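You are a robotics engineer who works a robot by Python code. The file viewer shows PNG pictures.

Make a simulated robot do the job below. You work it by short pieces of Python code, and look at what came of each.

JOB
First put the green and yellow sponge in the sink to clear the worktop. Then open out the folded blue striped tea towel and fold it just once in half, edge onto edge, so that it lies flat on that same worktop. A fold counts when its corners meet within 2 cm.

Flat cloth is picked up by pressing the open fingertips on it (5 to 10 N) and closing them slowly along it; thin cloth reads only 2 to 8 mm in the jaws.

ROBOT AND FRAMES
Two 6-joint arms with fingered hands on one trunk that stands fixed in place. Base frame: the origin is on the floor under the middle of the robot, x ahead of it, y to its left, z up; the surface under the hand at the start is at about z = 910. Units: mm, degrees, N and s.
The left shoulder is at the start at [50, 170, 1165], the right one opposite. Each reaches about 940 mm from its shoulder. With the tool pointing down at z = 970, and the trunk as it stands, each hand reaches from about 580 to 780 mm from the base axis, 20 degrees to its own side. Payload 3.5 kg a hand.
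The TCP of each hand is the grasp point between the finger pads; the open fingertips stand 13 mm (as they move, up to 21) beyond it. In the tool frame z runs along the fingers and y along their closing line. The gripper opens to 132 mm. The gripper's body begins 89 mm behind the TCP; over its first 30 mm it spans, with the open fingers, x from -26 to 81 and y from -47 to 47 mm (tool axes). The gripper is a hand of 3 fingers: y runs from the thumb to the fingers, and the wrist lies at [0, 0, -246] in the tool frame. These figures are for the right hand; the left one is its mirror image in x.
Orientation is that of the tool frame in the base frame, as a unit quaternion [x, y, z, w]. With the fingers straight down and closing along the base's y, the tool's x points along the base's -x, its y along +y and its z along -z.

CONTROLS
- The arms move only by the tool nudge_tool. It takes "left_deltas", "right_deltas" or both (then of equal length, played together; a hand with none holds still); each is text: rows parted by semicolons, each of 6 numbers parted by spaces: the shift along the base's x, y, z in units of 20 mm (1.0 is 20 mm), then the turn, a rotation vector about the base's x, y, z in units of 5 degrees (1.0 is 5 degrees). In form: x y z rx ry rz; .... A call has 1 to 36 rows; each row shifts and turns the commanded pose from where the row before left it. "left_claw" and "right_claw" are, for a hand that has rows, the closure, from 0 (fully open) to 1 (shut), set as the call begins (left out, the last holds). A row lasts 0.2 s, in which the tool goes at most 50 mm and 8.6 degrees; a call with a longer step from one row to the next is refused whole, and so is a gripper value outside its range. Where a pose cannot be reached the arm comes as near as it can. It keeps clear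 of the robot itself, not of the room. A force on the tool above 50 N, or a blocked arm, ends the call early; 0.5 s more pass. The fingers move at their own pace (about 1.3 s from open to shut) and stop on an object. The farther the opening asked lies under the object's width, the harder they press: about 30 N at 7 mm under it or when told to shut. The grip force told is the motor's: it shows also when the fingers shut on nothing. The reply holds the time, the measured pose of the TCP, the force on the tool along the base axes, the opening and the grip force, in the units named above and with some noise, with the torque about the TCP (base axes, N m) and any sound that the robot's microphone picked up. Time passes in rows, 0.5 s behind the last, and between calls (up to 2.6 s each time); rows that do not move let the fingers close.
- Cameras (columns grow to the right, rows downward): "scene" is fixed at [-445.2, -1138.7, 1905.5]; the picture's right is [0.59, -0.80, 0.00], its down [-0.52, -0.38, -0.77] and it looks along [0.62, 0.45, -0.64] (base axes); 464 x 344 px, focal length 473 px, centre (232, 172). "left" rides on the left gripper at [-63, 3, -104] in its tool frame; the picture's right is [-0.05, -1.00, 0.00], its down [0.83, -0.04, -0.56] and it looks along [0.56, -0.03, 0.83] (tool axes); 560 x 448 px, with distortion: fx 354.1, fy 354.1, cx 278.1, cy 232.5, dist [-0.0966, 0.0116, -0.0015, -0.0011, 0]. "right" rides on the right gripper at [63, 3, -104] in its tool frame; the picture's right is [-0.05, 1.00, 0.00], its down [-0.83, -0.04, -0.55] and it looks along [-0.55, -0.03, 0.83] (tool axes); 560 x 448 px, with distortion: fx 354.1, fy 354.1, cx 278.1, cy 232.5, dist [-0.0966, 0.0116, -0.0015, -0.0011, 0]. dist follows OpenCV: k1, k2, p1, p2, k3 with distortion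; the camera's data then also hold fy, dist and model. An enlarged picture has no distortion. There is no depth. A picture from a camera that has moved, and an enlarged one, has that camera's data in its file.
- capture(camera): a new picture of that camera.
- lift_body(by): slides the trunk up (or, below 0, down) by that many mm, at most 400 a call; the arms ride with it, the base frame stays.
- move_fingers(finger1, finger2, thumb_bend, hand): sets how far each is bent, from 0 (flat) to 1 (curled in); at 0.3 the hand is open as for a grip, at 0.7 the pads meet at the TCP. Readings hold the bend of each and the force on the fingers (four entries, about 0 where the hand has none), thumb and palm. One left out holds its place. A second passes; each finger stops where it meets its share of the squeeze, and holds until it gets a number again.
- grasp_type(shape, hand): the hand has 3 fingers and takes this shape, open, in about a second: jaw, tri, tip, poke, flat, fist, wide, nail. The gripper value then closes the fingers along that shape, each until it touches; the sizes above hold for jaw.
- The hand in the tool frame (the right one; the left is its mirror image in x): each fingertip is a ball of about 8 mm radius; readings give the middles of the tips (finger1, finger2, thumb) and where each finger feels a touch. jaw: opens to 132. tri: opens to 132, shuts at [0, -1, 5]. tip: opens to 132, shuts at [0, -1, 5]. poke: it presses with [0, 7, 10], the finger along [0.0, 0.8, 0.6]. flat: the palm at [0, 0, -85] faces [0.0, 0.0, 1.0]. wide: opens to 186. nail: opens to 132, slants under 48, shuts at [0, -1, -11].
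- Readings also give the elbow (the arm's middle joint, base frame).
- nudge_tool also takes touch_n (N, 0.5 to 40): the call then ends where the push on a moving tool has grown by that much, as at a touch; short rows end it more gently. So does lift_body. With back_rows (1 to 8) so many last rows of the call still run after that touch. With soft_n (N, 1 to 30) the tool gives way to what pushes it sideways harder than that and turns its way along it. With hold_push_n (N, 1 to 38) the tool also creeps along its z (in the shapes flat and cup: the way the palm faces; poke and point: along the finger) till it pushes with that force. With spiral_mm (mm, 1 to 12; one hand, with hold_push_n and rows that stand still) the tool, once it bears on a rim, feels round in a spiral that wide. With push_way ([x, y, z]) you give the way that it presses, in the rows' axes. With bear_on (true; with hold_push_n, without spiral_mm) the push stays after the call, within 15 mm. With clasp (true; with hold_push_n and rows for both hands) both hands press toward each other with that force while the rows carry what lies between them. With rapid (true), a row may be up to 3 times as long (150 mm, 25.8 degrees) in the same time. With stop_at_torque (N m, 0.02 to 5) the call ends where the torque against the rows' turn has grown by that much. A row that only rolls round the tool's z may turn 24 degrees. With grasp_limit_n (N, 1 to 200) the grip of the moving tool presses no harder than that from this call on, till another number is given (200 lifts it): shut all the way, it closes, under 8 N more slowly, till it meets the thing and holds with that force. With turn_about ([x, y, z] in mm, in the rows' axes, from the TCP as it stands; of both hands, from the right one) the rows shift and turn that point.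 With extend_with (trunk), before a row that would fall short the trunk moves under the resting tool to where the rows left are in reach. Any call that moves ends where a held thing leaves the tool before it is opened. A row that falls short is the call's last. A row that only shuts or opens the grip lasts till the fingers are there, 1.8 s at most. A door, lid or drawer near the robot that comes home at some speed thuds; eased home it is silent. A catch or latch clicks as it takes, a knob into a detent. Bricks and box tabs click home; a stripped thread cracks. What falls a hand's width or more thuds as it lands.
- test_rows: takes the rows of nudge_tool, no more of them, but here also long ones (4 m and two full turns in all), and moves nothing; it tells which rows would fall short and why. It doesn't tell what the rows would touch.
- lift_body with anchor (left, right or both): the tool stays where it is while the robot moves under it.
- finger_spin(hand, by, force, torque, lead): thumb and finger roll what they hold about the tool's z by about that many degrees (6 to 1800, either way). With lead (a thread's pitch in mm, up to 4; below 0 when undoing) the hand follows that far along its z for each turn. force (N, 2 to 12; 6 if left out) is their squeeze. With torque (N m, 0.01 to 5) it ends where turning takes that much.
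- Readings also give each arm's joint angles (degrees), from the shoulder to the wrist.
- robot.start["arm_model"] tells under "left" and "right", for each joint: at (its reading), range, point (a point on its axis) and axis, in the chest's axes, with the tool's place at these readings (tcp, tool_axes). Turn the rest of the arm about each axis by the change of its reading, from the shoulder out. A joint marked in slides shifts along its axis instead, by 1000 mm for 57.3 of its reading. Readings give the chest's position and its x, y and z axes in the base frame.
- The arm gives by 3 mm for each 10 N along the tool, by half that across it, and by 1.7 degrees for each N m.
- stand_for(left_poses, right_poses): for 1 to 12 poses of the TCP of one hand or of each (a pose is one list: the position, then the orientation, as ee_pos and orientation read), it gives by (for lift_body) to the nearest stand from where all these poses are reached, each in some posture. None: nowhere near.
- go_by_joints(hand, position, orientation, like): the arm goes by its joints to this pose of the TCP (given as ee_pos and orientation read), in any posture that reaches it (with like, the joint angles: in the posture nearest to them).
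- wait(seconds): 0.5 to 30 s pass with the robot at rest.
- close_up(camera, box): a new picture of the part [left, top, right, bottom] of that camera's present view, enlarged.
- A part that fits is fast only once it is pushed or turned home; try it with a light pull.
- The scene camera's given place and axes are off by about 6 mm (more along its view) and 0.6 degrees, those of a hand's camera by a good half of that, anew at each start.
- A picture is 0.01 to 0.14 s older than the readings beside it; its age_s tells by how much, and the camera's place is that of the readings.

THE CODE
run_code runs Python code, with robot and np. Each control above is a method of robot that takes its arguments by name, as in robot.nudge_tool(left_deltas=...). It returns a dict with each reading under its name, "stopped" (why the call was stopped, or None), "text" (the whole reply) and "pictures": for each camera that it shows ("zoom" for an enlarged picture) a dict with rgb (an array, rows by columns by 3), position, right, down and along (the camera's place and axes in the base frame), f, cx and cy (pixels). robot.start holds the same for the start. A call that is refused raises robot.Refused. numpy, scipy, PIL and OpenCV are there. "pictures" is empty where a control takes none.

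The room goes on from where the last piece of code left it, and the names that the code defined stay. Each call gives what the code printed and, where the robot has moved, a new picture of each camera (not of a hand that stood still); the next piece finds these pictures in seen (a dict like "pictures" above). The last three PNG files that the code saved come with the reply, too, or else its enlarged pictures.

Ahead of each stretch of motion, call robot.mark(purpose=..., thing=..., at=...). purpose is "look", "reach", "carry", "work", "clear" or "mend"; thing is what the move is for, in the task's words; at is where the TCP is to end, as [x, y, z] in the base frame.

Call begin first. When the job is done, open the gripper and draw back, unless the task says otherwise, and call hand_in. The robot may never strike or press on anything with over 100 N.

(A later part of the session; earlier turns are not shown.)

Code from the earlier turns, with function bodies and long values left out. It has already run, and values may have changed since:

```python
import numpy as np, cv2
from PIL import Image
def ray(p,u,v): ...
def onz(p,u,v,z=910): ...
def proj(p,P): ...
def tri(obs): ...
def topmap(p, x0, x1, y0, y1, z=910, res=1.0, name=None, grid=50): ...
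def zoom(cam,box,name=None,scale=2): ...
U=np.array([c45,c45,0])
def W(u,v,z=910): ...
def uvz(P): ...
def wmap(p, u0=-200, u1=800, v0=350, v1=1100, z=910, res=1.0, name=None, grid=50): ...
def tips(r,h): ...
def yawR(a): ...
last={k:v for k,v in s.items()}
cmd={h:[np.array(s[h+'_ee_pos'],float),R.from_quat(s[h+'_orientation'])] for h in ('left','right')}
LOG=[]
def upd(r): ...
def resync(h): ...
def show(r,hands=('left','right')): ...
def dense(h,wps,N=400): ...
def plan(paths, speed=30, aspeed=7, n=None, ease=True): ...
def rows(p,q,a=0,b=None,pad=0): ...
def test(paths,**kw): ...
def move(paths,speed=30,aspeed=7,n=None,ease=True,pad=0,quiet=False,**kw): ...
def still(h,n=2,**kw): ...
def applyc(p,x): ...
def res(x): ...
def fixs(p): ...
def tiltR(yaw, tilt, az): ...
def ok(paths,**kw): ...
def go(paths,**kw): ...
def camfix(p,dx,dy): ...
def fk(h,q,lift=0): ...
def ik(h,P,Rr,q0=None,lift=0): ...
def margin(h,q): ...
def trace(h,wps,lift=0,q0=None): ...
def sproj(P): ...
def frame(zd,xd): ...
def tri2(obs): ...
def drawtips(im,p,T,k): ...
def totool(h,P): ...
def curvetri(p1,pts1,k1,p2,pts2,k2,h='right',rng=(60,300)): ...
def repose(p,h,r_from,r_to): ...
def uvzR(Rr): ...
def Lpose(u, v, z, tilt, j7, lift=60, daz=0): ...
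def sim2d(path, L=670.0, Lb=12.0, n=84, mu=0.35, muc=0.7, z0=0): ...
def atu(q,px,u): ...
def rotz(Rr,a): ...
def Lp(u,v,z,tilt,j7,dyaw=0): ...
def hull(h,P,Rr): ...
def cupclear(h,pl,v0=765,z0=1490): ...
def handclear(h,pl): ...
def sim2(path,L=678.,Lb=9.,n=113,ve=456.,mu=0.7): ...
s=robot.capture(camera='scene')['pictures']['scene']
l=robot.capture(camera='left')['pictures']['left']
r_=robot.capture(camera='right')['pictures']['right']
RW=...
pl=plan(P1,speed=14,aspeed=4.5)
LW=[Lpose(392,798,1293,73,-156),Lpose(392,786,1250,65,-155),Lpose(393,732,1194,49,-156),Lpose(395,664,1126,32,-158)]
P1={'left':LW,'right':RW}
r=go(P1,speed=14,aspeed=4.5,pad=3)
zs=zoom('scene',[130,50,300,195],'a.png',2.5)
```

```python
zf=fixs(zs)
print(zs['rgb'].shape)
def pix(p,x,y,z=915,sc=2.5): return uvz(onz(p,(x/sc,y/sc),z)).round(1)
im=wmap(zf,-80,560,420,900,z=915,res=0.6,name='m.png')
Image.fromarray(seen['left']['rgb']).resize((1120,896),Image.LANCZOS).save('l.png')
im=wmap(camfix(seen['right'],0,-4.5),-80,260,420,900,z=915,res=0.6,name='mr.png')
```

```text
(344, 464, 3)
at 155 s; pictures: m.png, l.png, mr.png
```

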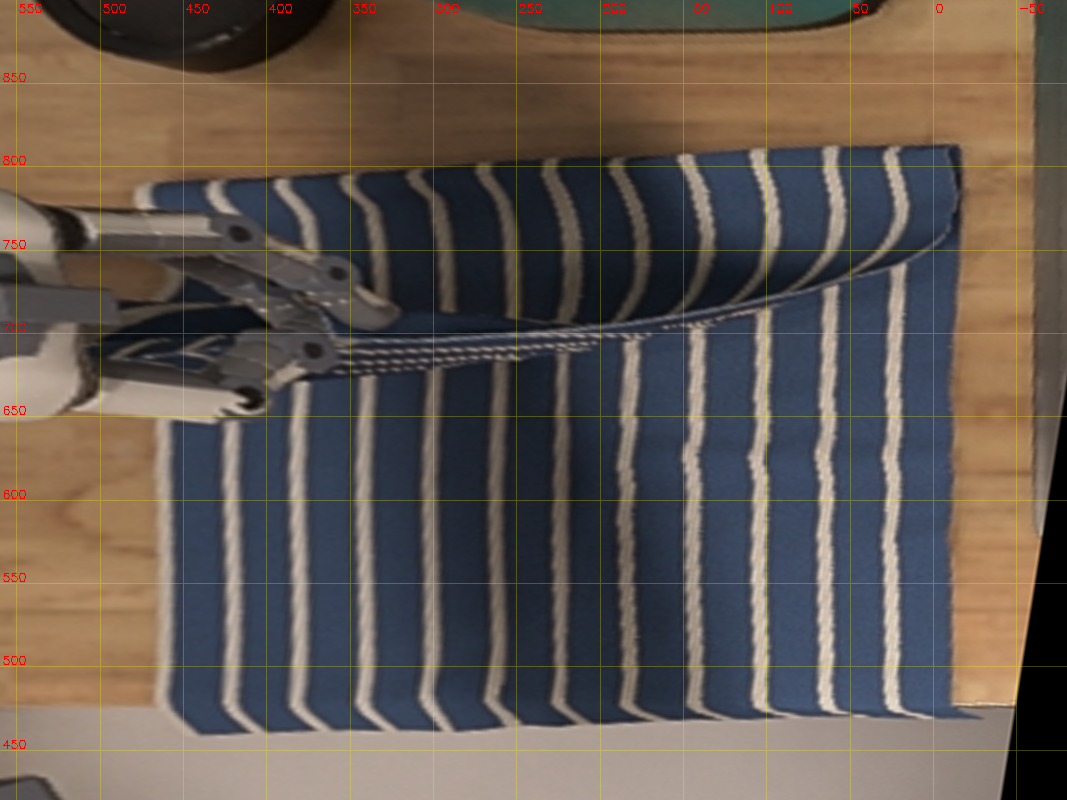

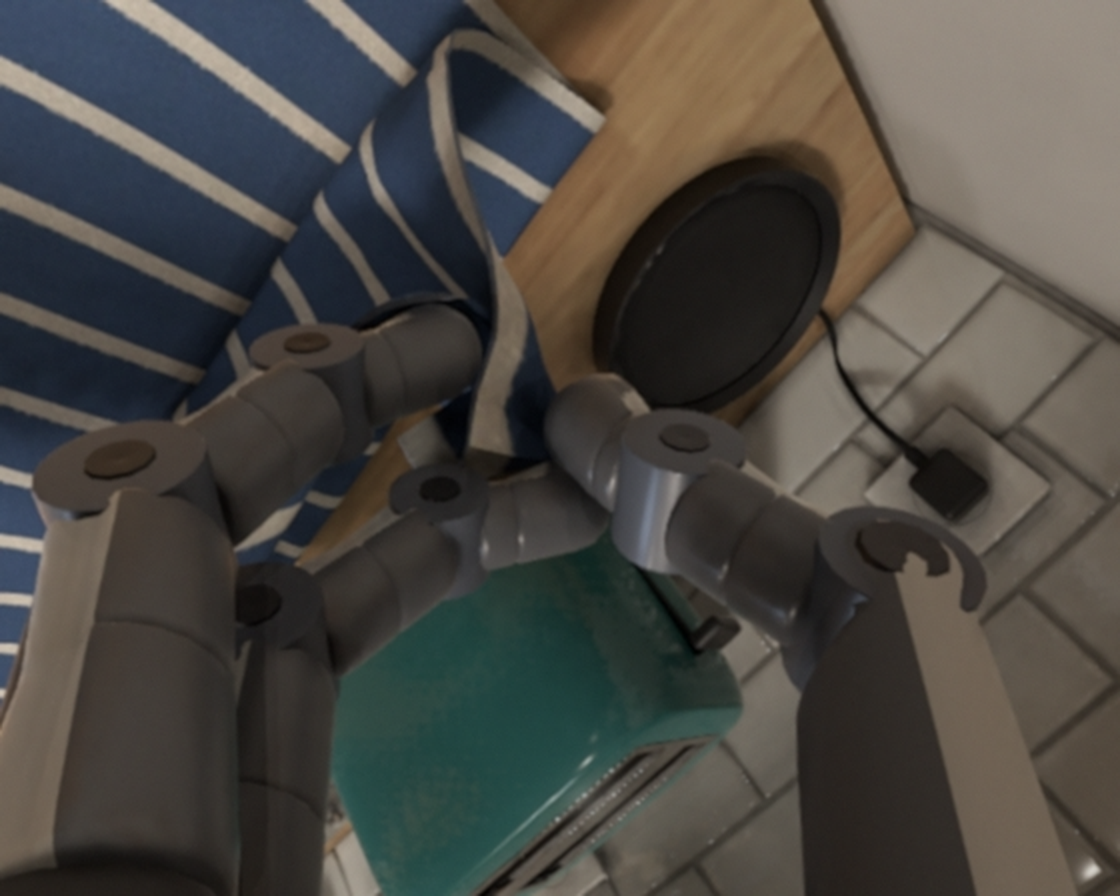

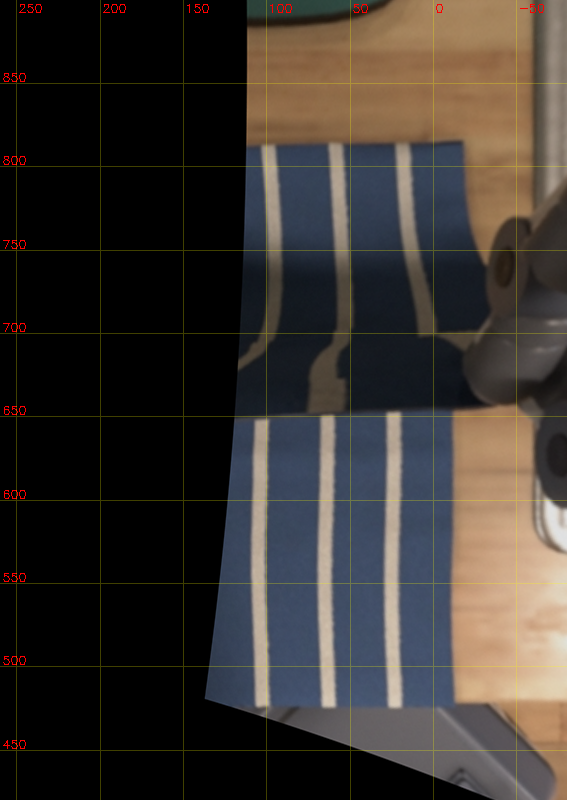

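```python
z1=zoom('scene',[158,150,208,190],'z1.png',2.5)
z2=zoom('scene',[215,95,290,185],'z2.png',2.5)
z3=zoom('scene',[150,85,200,125],'z3.png',2.5)
print(z1['rgb'].shape,z2['rgb'].shape,z3['rgb'].shape)
```

```text
(344, 464, 3) (344, 464, 3) (344, 464, 3)
at 155 s; pictures: z1.png, z2.png, z3.png
```

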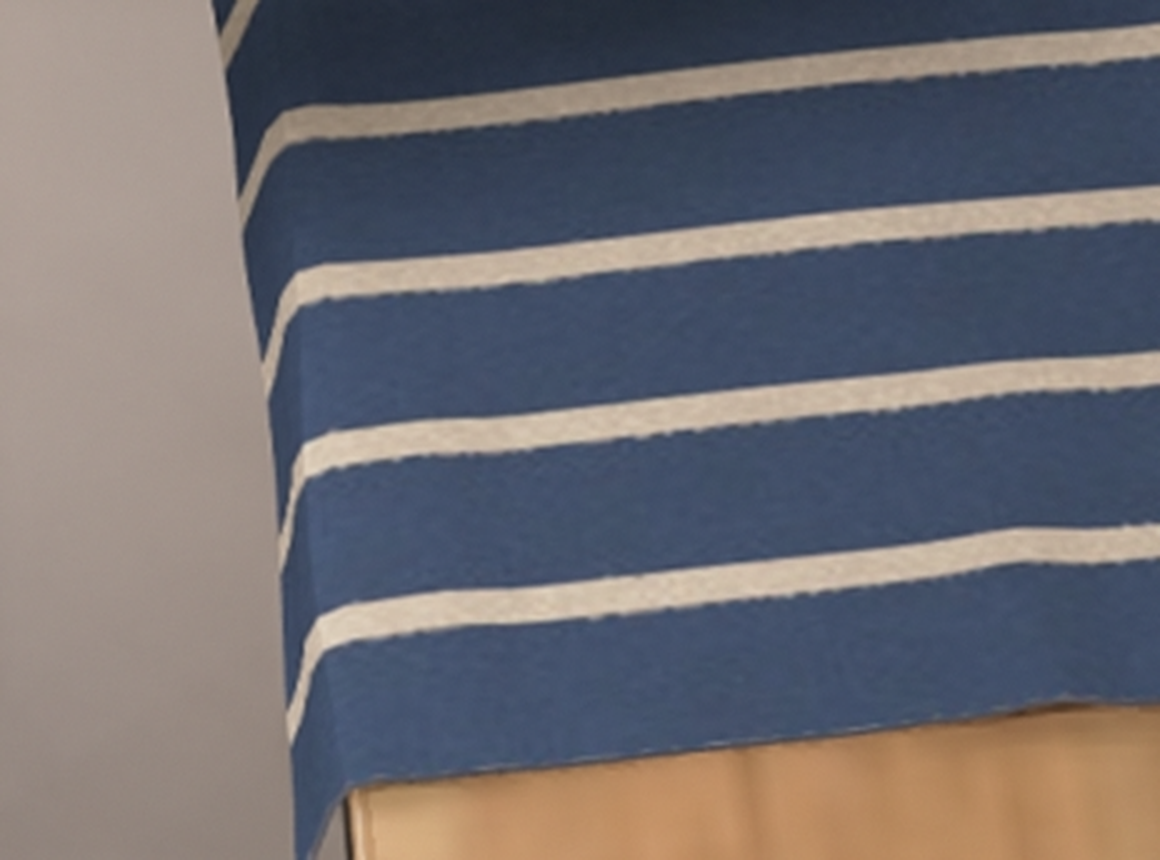

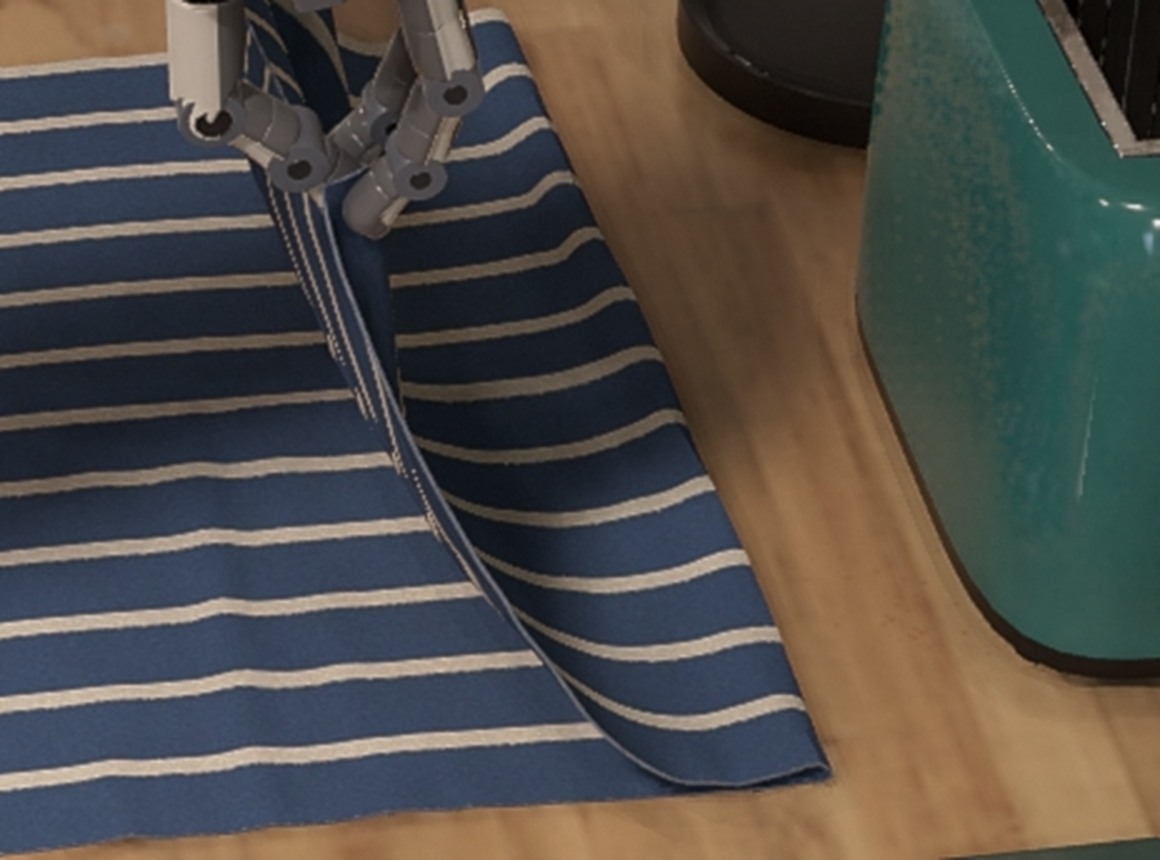

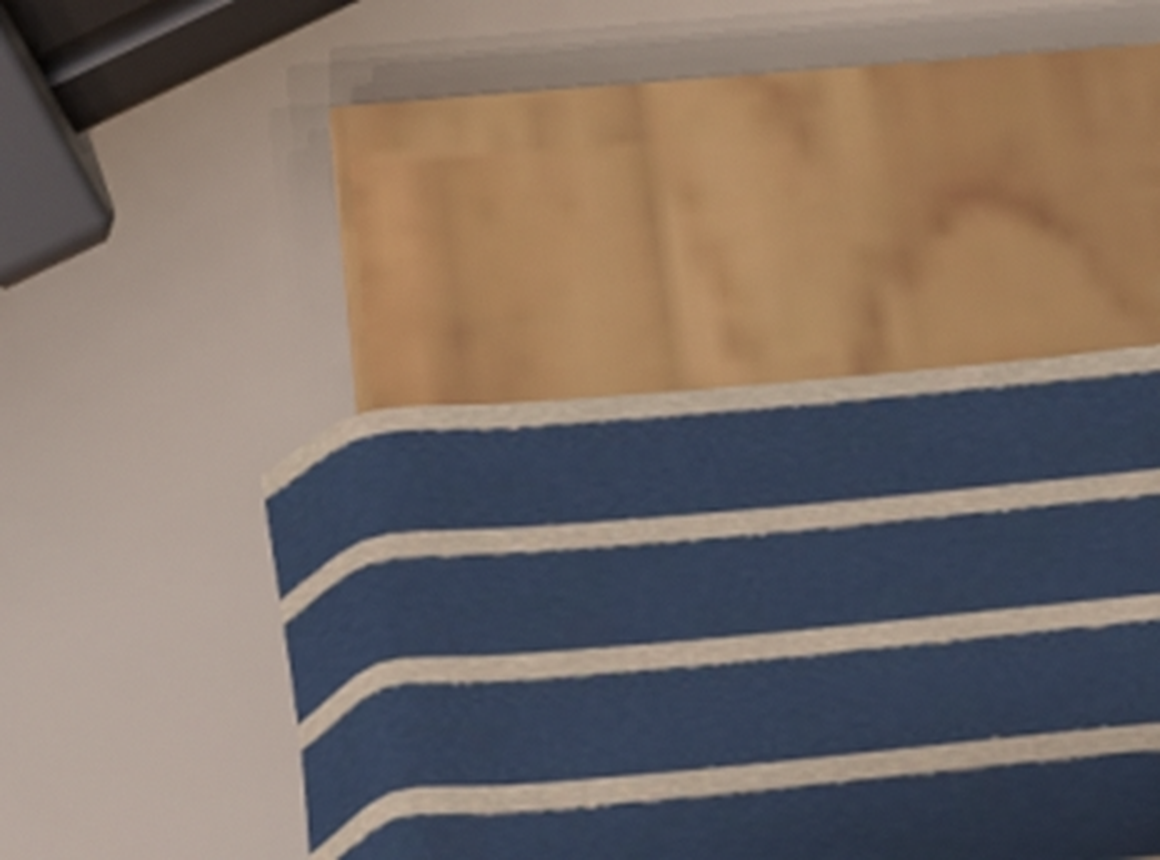

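```python
def onu(p,x,y,u,sc=2.5):
    o,d=ray(p,x/sc,y/sc); return uvz(o+d*(u-o@U)/(d@U))
def pz(p,x,y,z=915,sc=2.5): return uvz(onz(p,x/sc,y/sc,z))
f1,f2,f3=fixs(z1),fixs(z2),fixs(z3)
a=pz(f1,355,783); print('right edge at front',a.round(1), 'table edge',pz(f1,352,840,913).round(1))
print('right hem corner',onu(zf,313,835,a[0]).round(1))
b=pz(f1,330,625); print('stripe1 at front',b.round(1),'hem',onu(f1,290,728,b[0]).round(1))
b=pz(f1,310,455); print('stripe2 at front',b.round(1),'hem',onu(f1,280,555,b[0]).round(1))
b=pz(f3,375,410); print('left edge at front',b.round(1),'hem',onu(f3,262,480,b[0]).round(1),'table edge',pz(f3,352,380,913).round(1))
print('fold right',pz(f2,831,778).round(1),'fold left',pz(f2,500,10,921).round(1))
pts=[(828,768),(815,767),(760,778),(700,785),(660,775),(605,735),(545,660),(490,575),(440,500),(400,415),(365,325),(335,250),(327,205)]
us=np.interp(np.arange(len(pts)),[0,3,7,12],[-17,-15,-8,0])
E=np.array([onu(f2,x,y,u) for (x,y),u in zip(pts,us)]); print(E.round(1)); print(np.linalg.norm(np.diff(E,axis=0),axis=1).sum())
print('right tips',[uvz(t).round(1) for t in tips(last,'right')]); print('left tips',[uvz(t).round(1) for t in tips(last,'left')])
print('proj of thumb tip in z2',proj(f2,tips(last,'right'))*2.5)
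```

```text
right edge at front [-11.2 478.4 915. ] table edge [-21.1 477.2 913. ]
right hem corner [-11.2 469.1 897.9]
stripe1 at front [ 23.8 476.8 915. ] hem [ 23.8 469.4 895.8]
stripe2 at front [ 62.8 476.2 915. ] hem [ 62.8 470.1 896.1]
left edge at front [465.7 480.1 915. ] hem [465.7 458.7 902.4] table edge [479.6 476.4 913. ]
fold right [-16.5 813.3 915. ] fold left [466.3 787.5 921. ]
[[ -17.   811.8  920. ]
 [ -16.3  807.5  920.5]
 [ -15.7  789.3  917.6]
 [ -15.   769.2  916.7]
 [ -13.2  756.   921.3]
 [ -11.5  737.3  939.6]
 [  -9.8  717.   972.6]
 [  -8.   698.8 1008.3]
 [  -6.4  682.8 1038.8]
 [  -4.8  670.4 1071.9]
 [  -3.2  659.9 1105.6]
 [  -1.6  651.2 1132.8]
 [  -0.   649.1 1147.9]]
311.33621524834916
right tips [array([  28.3,  657.8, 1144.6]), array([   4.4,  662. , 1139.5]), array([  16.4,  653.6, 1142.5])]
left tips [array([ 391.2,  643.4, 1109.2]), array([ 385.2,  668.2, 1132.9]), array([ 398.3,  667.7, 1127. ])]
proj of thumb tip in z2 [[341.99368511 159.89858172]
 [367.95210804 216.82190226]
 [334.06495358 188.92904987]]
at 155 s; pictures: none, as the robot has not moved
```

```python
RW=[(W(14,715,1225),frame((0.25,0.3,-0.92),(1,0,0.27)))]
LW=[Lpose(384,712,1171,42,-157)]
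P1={'left':LW,'right':RW}
trace('left',LW,60); trace('right',RW,60)
pl=plan(P1,speed=12,aspeed=4.5)
for h in pl: print(h,cupclear(h,pl),handclear(h,pl))
robot.mark(purpose='mend',thing='blue striped tea towel',at=W(14,715,1225).round().tolist())
r=go(P1,speed=12,aspeed=4.5,pad=3)
print([l for l in r['text'].split('\n') if 'mean' in l])
zs=zoom('scene',[130,50,300,195],'a.png',2.5)
z2=zoom('scene',[215,95,290,185],'z2.png',2.5)
im=wmap(fixs(zs),-80,560,420,900,z=915,res=0.6,name='m.png')
```

```text
left [ 384.  712. 1171.] tz [ 0.18  0.64 -0.74] q [ -29.  101.   15.   -0.  -59. -157.] margin 6.5
right [  14.  715. 1225.] tz [ 0.25  0.3  -0.92] q [ 41. 115.   7.  13. -96.  10.] margin 19.2
left [160. 158. 154. 150. 146. 142. 139. 135. 132. 128. 128.] [306. 305. 302. 299. 296. 293. 290. 288. 285. 282. 281.]
right [107. 106. 104. 102. 100.  92.  83.  75.  67.  64.  62.] [109. 105.  97.  89.  82.  75.  69.  64.  60.  57.  56.]
t 158.0 stopped None
  left uvz [ 383.7  712.6 1170.9] F [0.6, -0.6, 0.4] w 15.5 gf 0.0 J [-29.1, 101.1, 0.0, 14.5, -0.4, -58.6, -156.7] ff [0.0, 0.1, 0.1, 0.0, 0.0, 0.0]
  right uvz [  15.6  714.5 1226. ] F [-0.2, 0.4, 0.2] w 0.0 gf 25.2 J [40.6, 115.3, 0.0, 6.7, 13.5, -96.2, 10.4] ff [0.0, 0.0, 0.0, 0.0, 0.0, 0.0]
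['left_mean force: [-0.55, 0.15, -0.14]', 'right_mean force: [0.22, -0.12, 0.06]']
at 159 s; pictures: scene, right, left, a.png, z2.png, m.png
```

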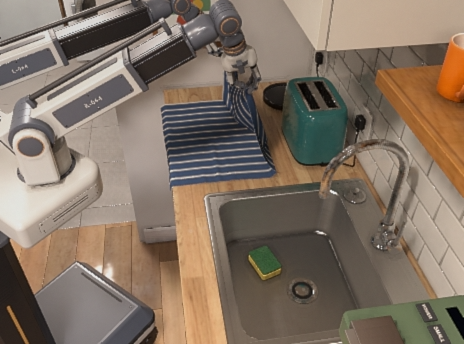

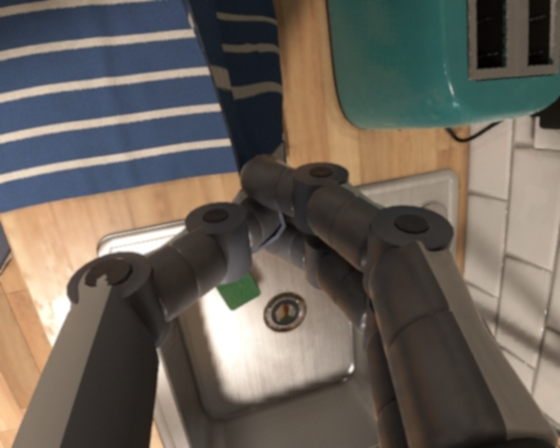

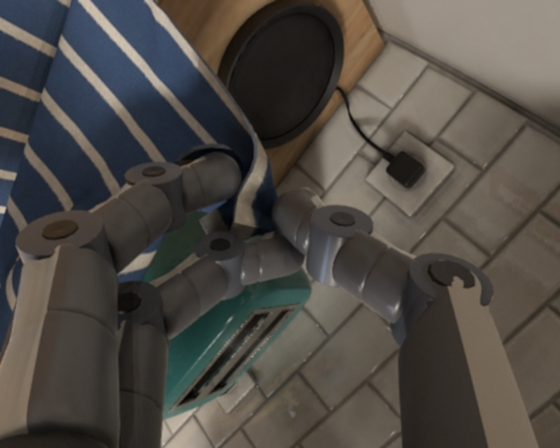

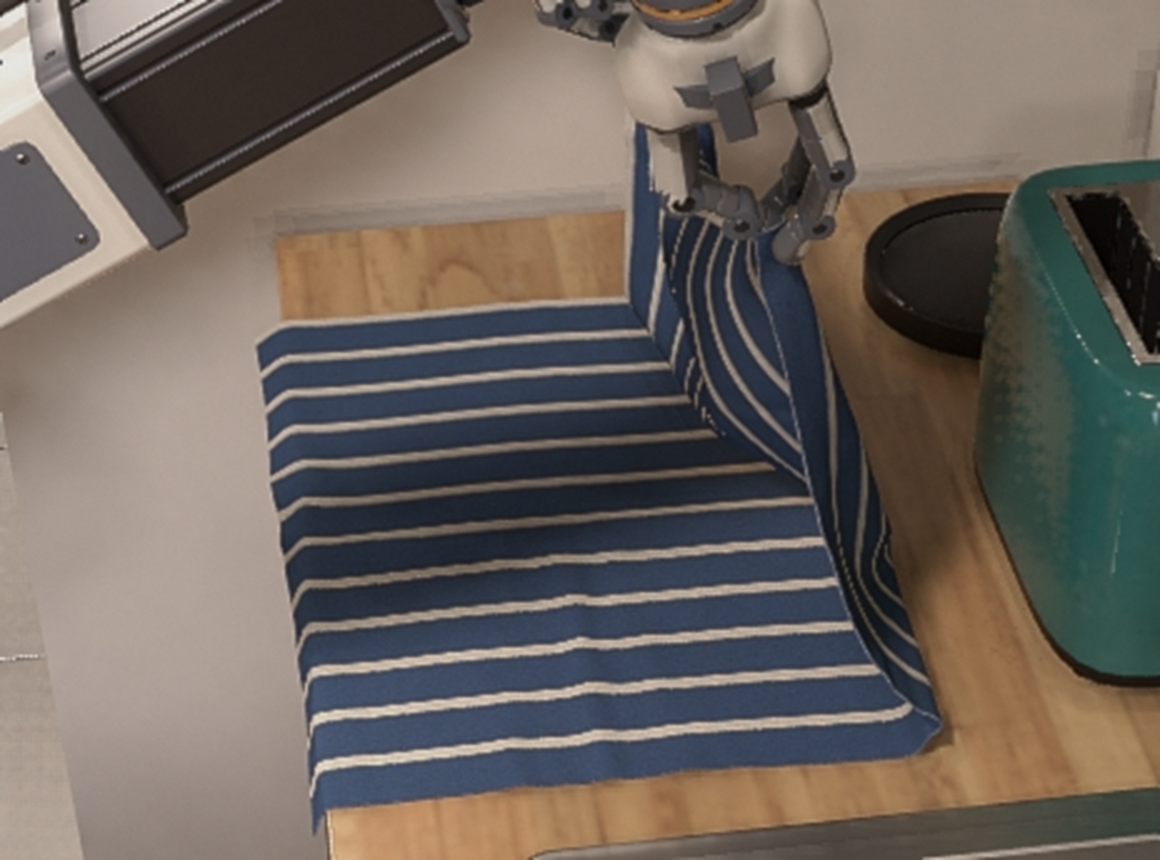

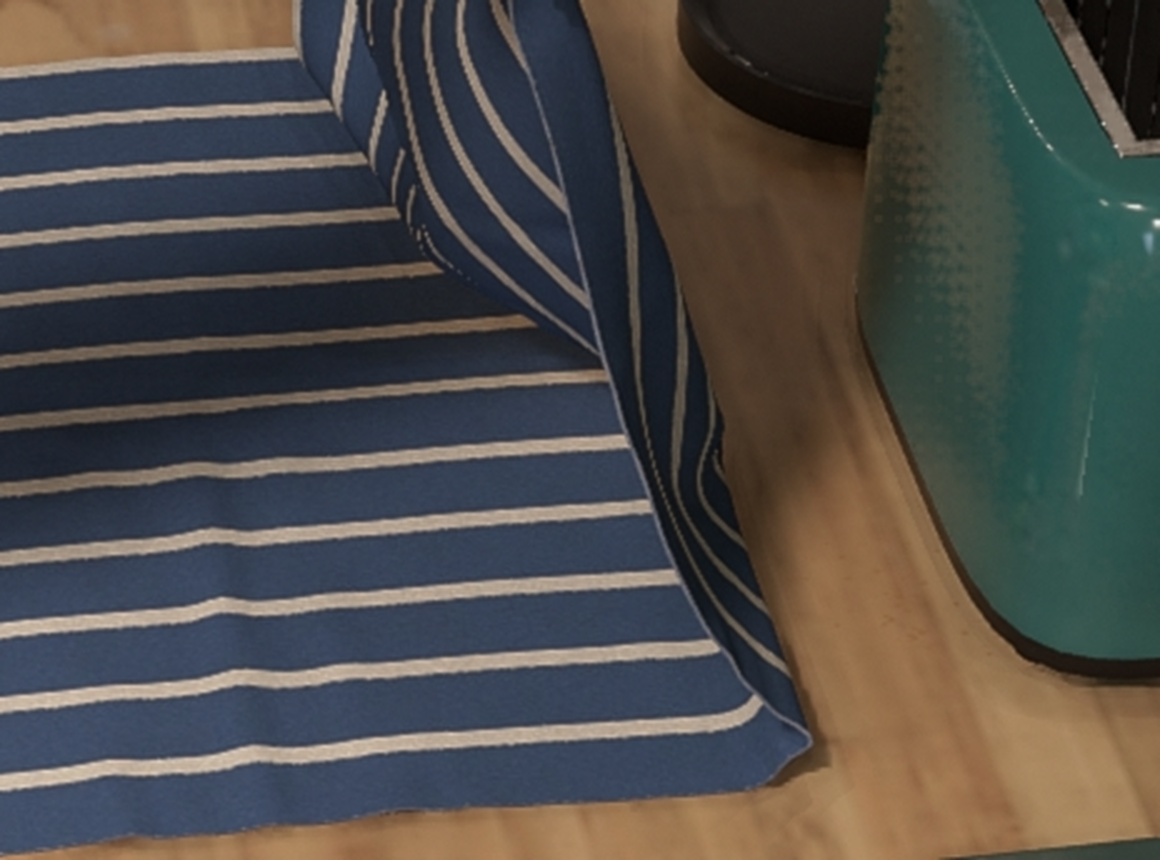

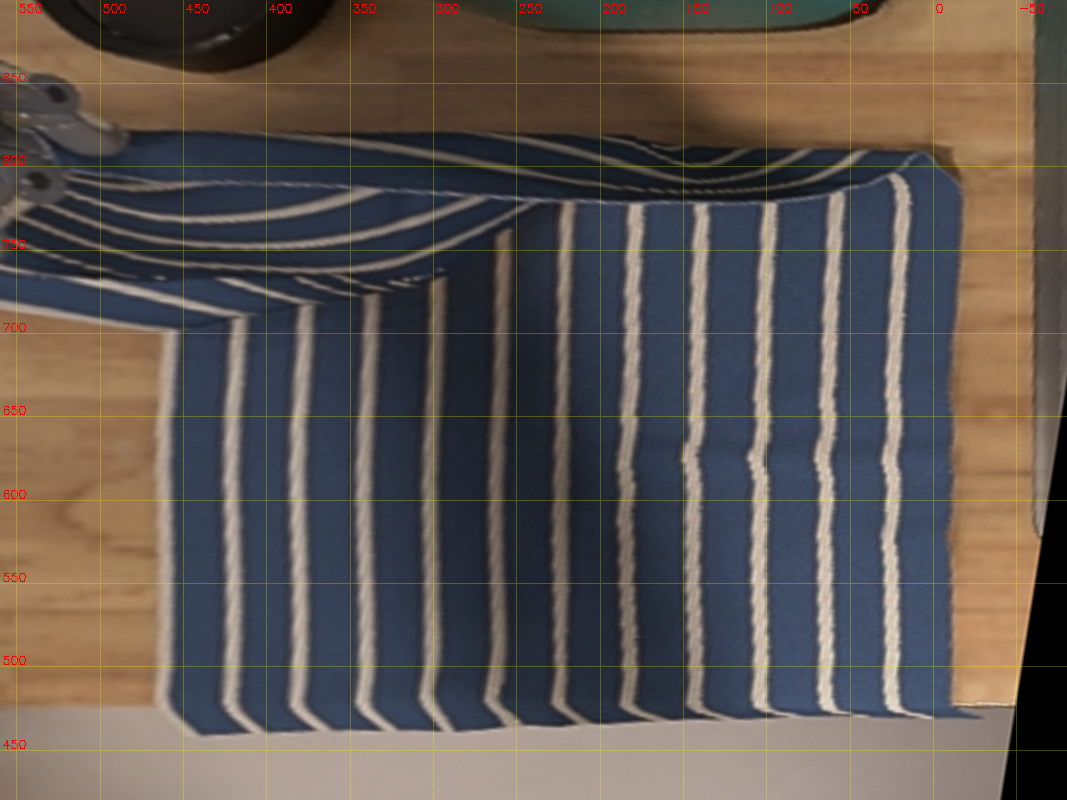

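```python
z2=zoom('scene',[240,135,290,182],'z2.png',2.5)
zl=zoom('left',[100,90,380,314],'zl.png',2)
zl2=zoom('left',[0,0,300,240],'zl2.png',2)
```

```text
at 159 s; pictures: z2.png, zl.png, zl2.png
```

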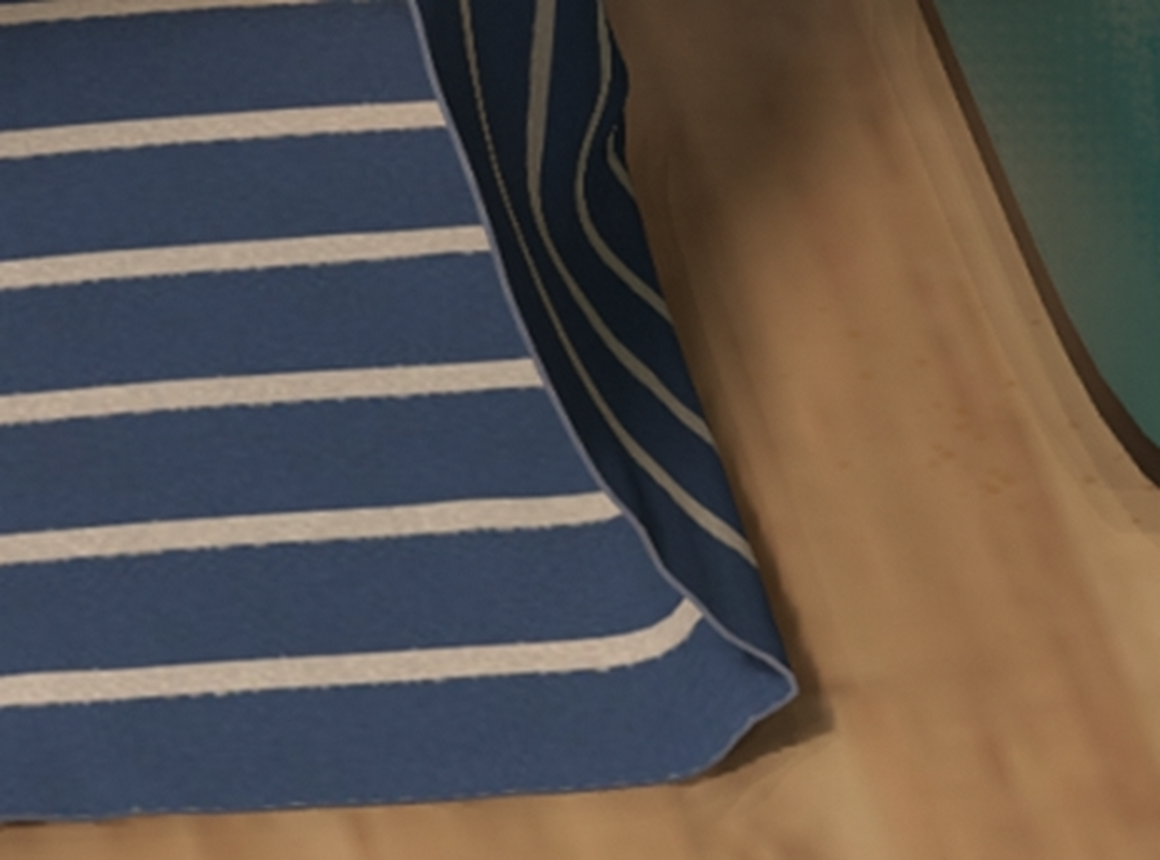

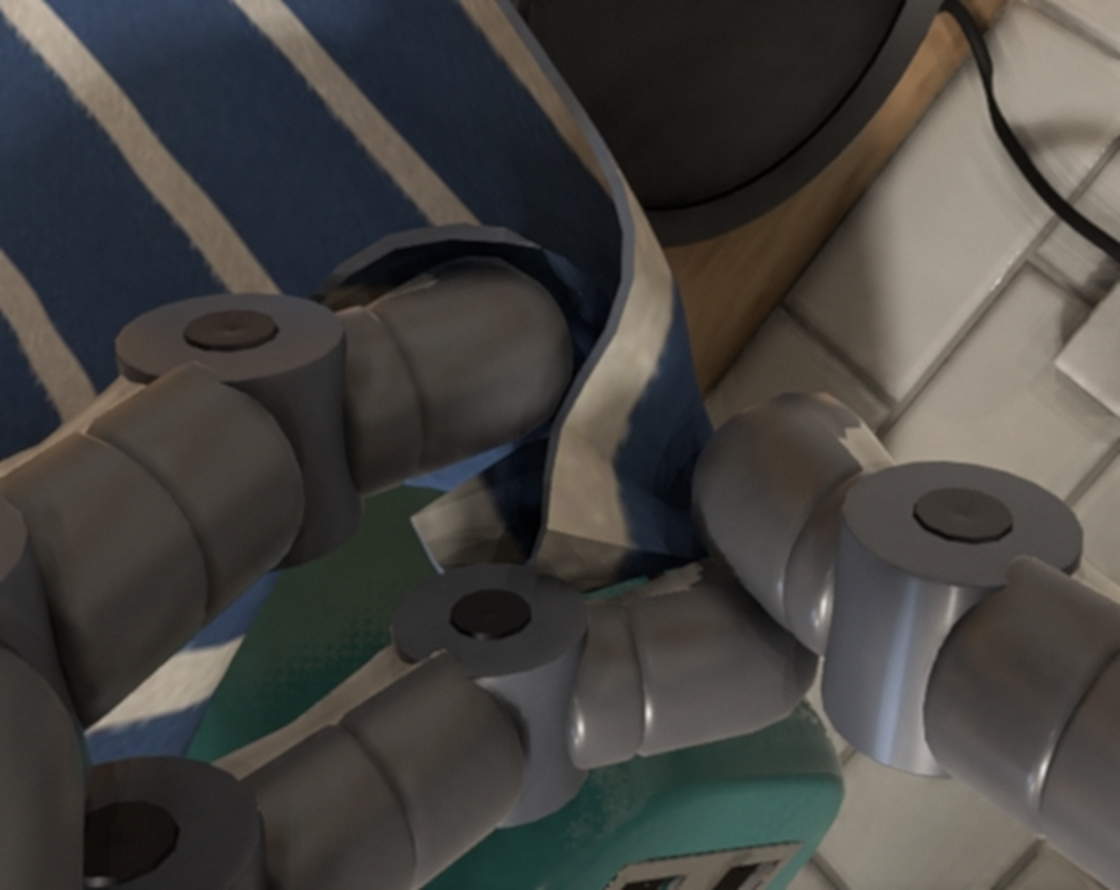

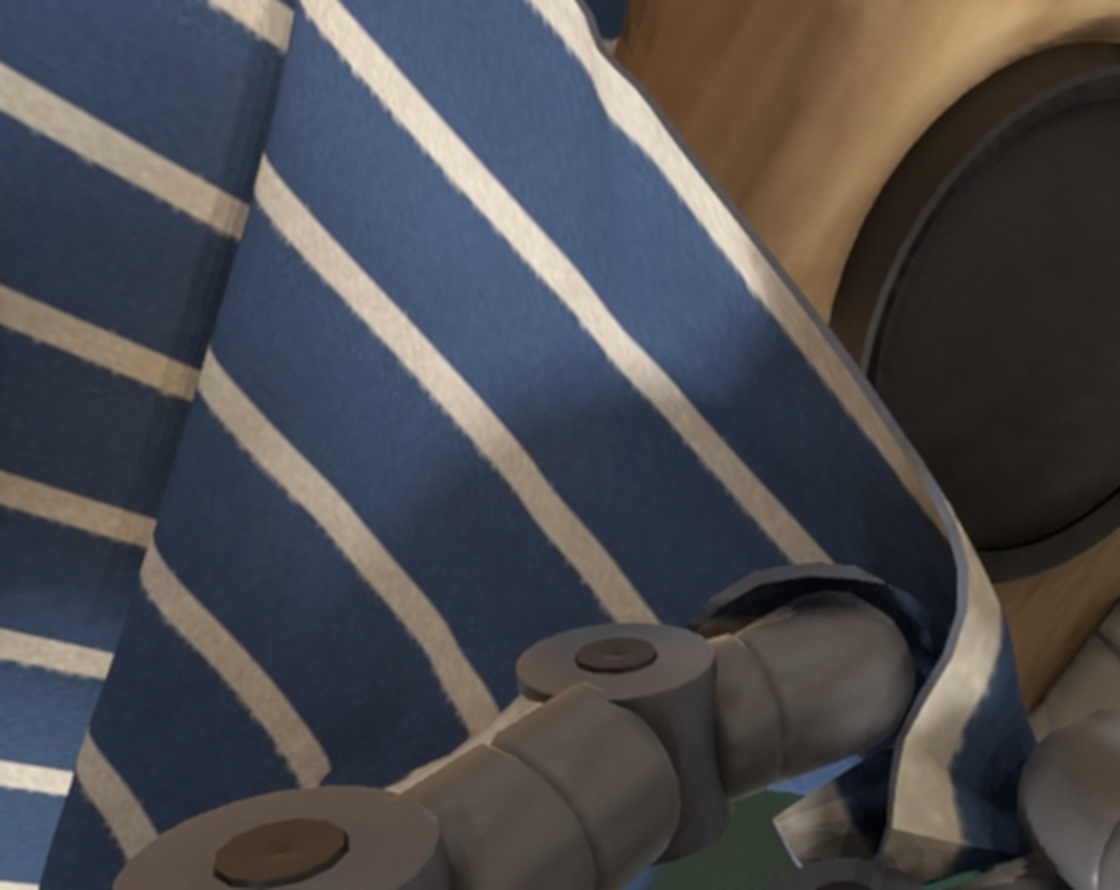

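```python
robot.mark(purpose='mend',thing='blue striped tea towel',at=cmd['left'][0].round().tolist())
r=robot.move_fingers(finger1=0.45,hand='left'); upd(r); LOG.append(r); show(r)
print(r['left_fingertips'])
zl=zoom('left',[0,50,380,354],'zl.png',2)
zs=zoom('scene',[170,20,310,195],'a.png',2.5)
```

```text
t 159.8 stopped None
  left uvz [ 383.7  712.6 1170.8] F [-0.7, -0.3, -0.4] w 41.1 gf 0.0 J [-29.1, 101.1, 0.0, 14.5, -0.4, -58.6, -156.7] ff [0.0, 0.0, 0.0, 0.1, 0.1, 0.1]
  right uvz [  15.5  714.4 1225.9] F [0.1, 0.4, 0.1] w 0.0 gf 25.1 J [40.6, 115.3, 0.0, 6.7, 13.5, -96.2, 10.4] ff [0.1, 0.1, 0.1, 0.0, 0.0, 0.1]
[[-11.8, 49.2, 5.8], [11.7, -2.2, -4.1], [-0.1, -6.7, 2.9]]
at 161 s; pictures: scene, left, zl.png, a.png
```

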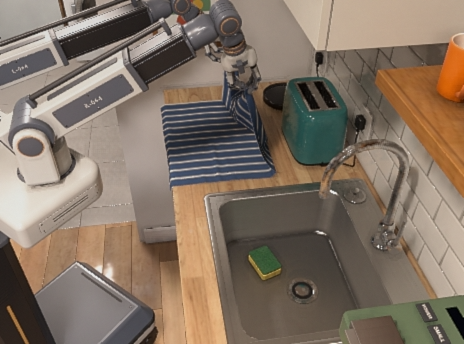

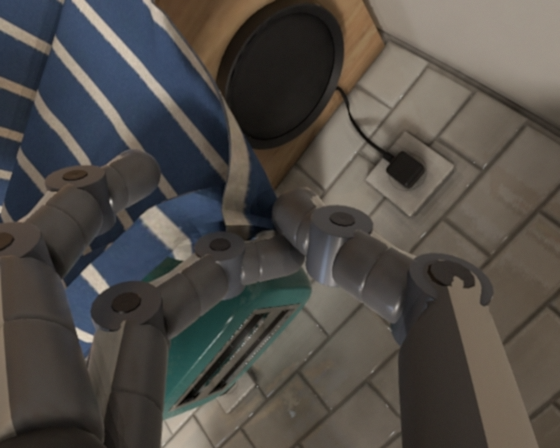

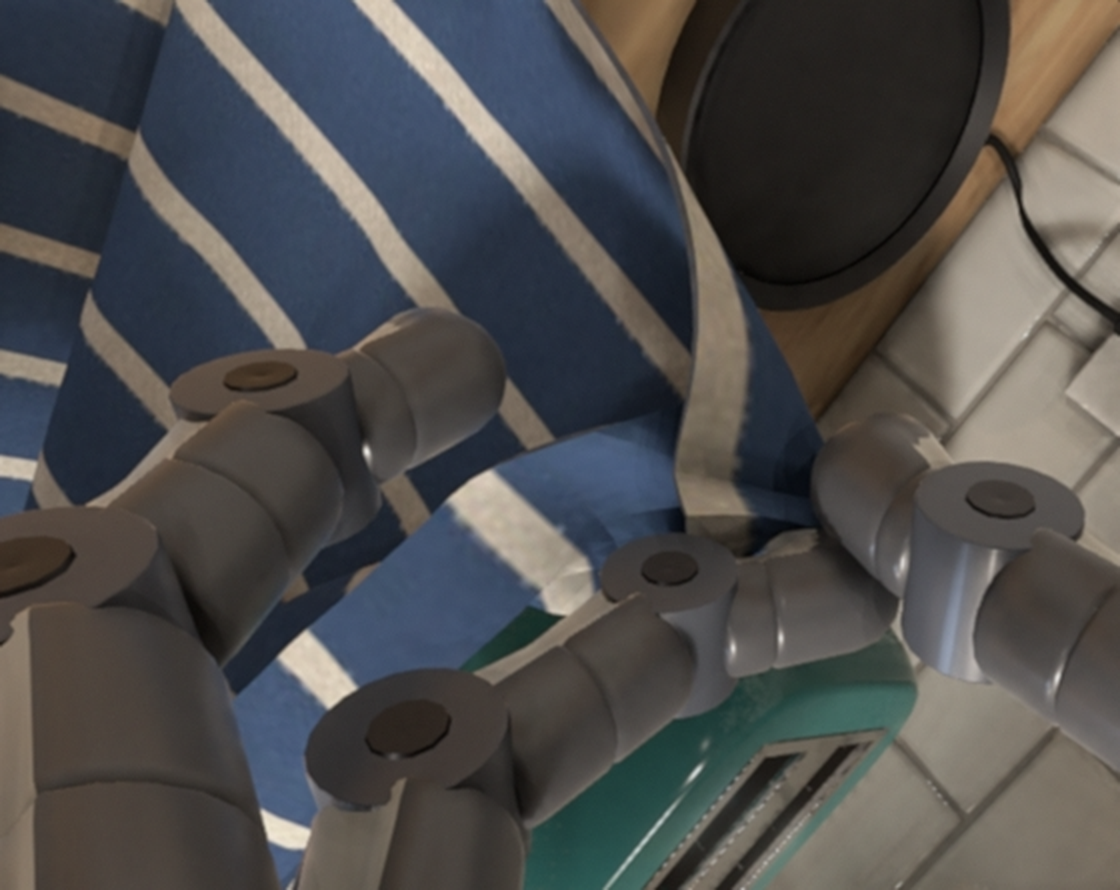

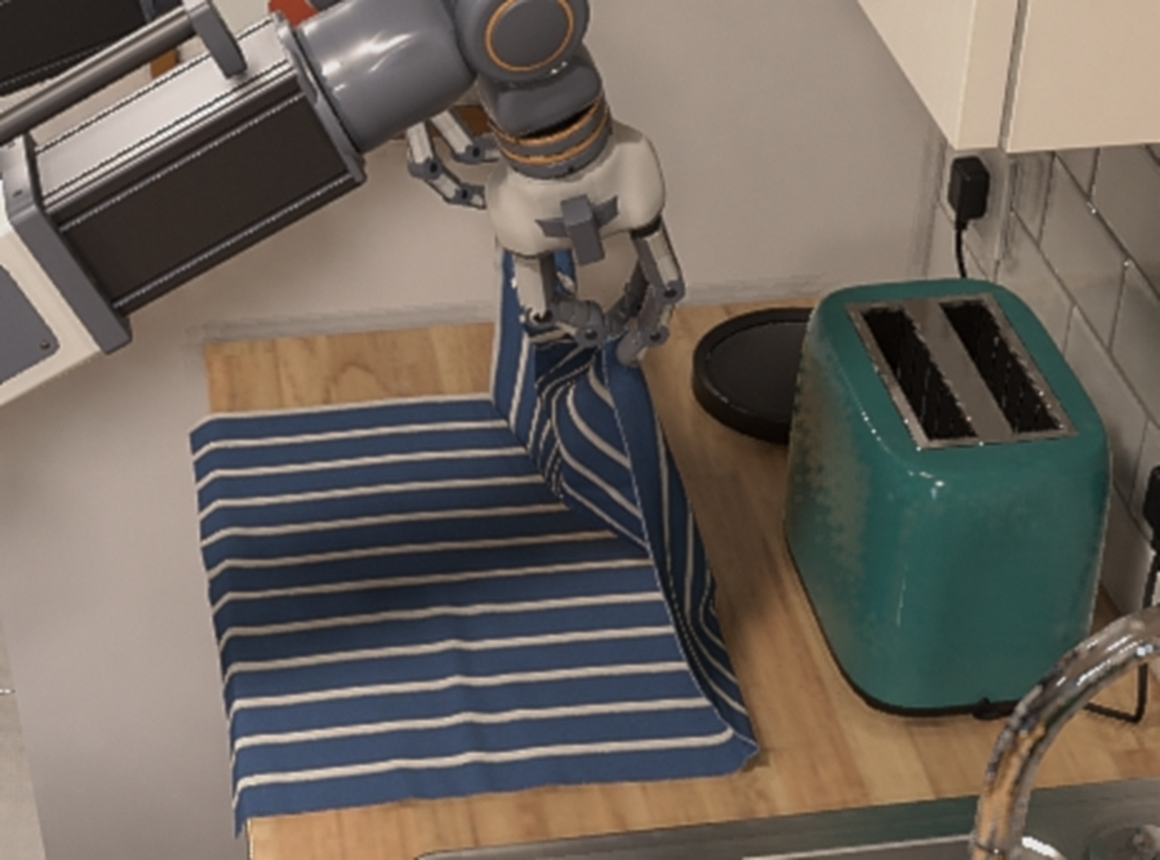

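```python
RW=[(W(11,664,1198),frame((0.12,0.15,-1),(1,0,0.12)))]
LW=[Lpose(410,666,1168,36,-158)]
P1={'left':LW,'right':RW}
trace('left',LW,60); trace('right',RW,60)
pl=plan(P1,speed=10,aspeed=4.5)
for h in pl: print(h,cupclear(h,pl),handclear(h,pl))
robot.mark(purpose='work',thing='blue striped tea towel',at=W(11,664,1198).round().tolist())
r=go(P1,speed=10,aspeed=4.5,pad=3)
print([l for l in r['text'].split('\n') if 'mean' in l])
zs=zoom('scene',[130,50,300,195],'a.png',2.5)
z2=zoom('scene',[215,95,290,185],'z2.png',2.5)
im=wmap(fixs(zs),-80,560,420,900,z=915,res=0.6,name='m.png')
```

```text
left [ 410.  666. 1168.] tz [ 0.19  0.56 -0.81] q [ -26.  102.   14.   -0.  -66. -158.] margin 10.2
right [  11.  664. 1198.] tz [ 0.12  0.15 -0.98] q [  37.  114.    6.    6. -105.   10.] margin 10.2
left [128. 129. 133. 136. 140. 143. 147. 150. 152.] [281. 283. 286. 290. 294. 298. 302. 306. 308.]
right [62. 64. 66. 69. 72. 74. 77. 80. 82.] [56. 55. 54. 55. 56. 58. 60. 64. 66.]
t 163.2 stopped None
  left uvz [ 409.8  664.5 1168.3] F [-0.5, 0.4, -0.7] w 41.5 gf 0.2 J [-26.2, 102.6, 0.0, 13.8, -0.1, -66.6, -158.2] ff [0.0, 0.0, 0.0, 0.0, 0.0, 0.0]
  right uvz [  12.4  663.5 1198.5] F [-0.6, 0.6, -1.0] w 0.0 gf 25.5 J [36.8, 114.5, 0.0, 5.9, 6.0, -105.2, 10.7] ff [0.0, 0.1, 0.0, 0.0, 0.1, 0.0]
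['left_mean force: [-0.33, 0.33, -0.06]', 'right_mean force: [0.17, 0.14, -0.28]']
at 164 s; pictures: scene, right, left, a.png, z2.png, m.png
```

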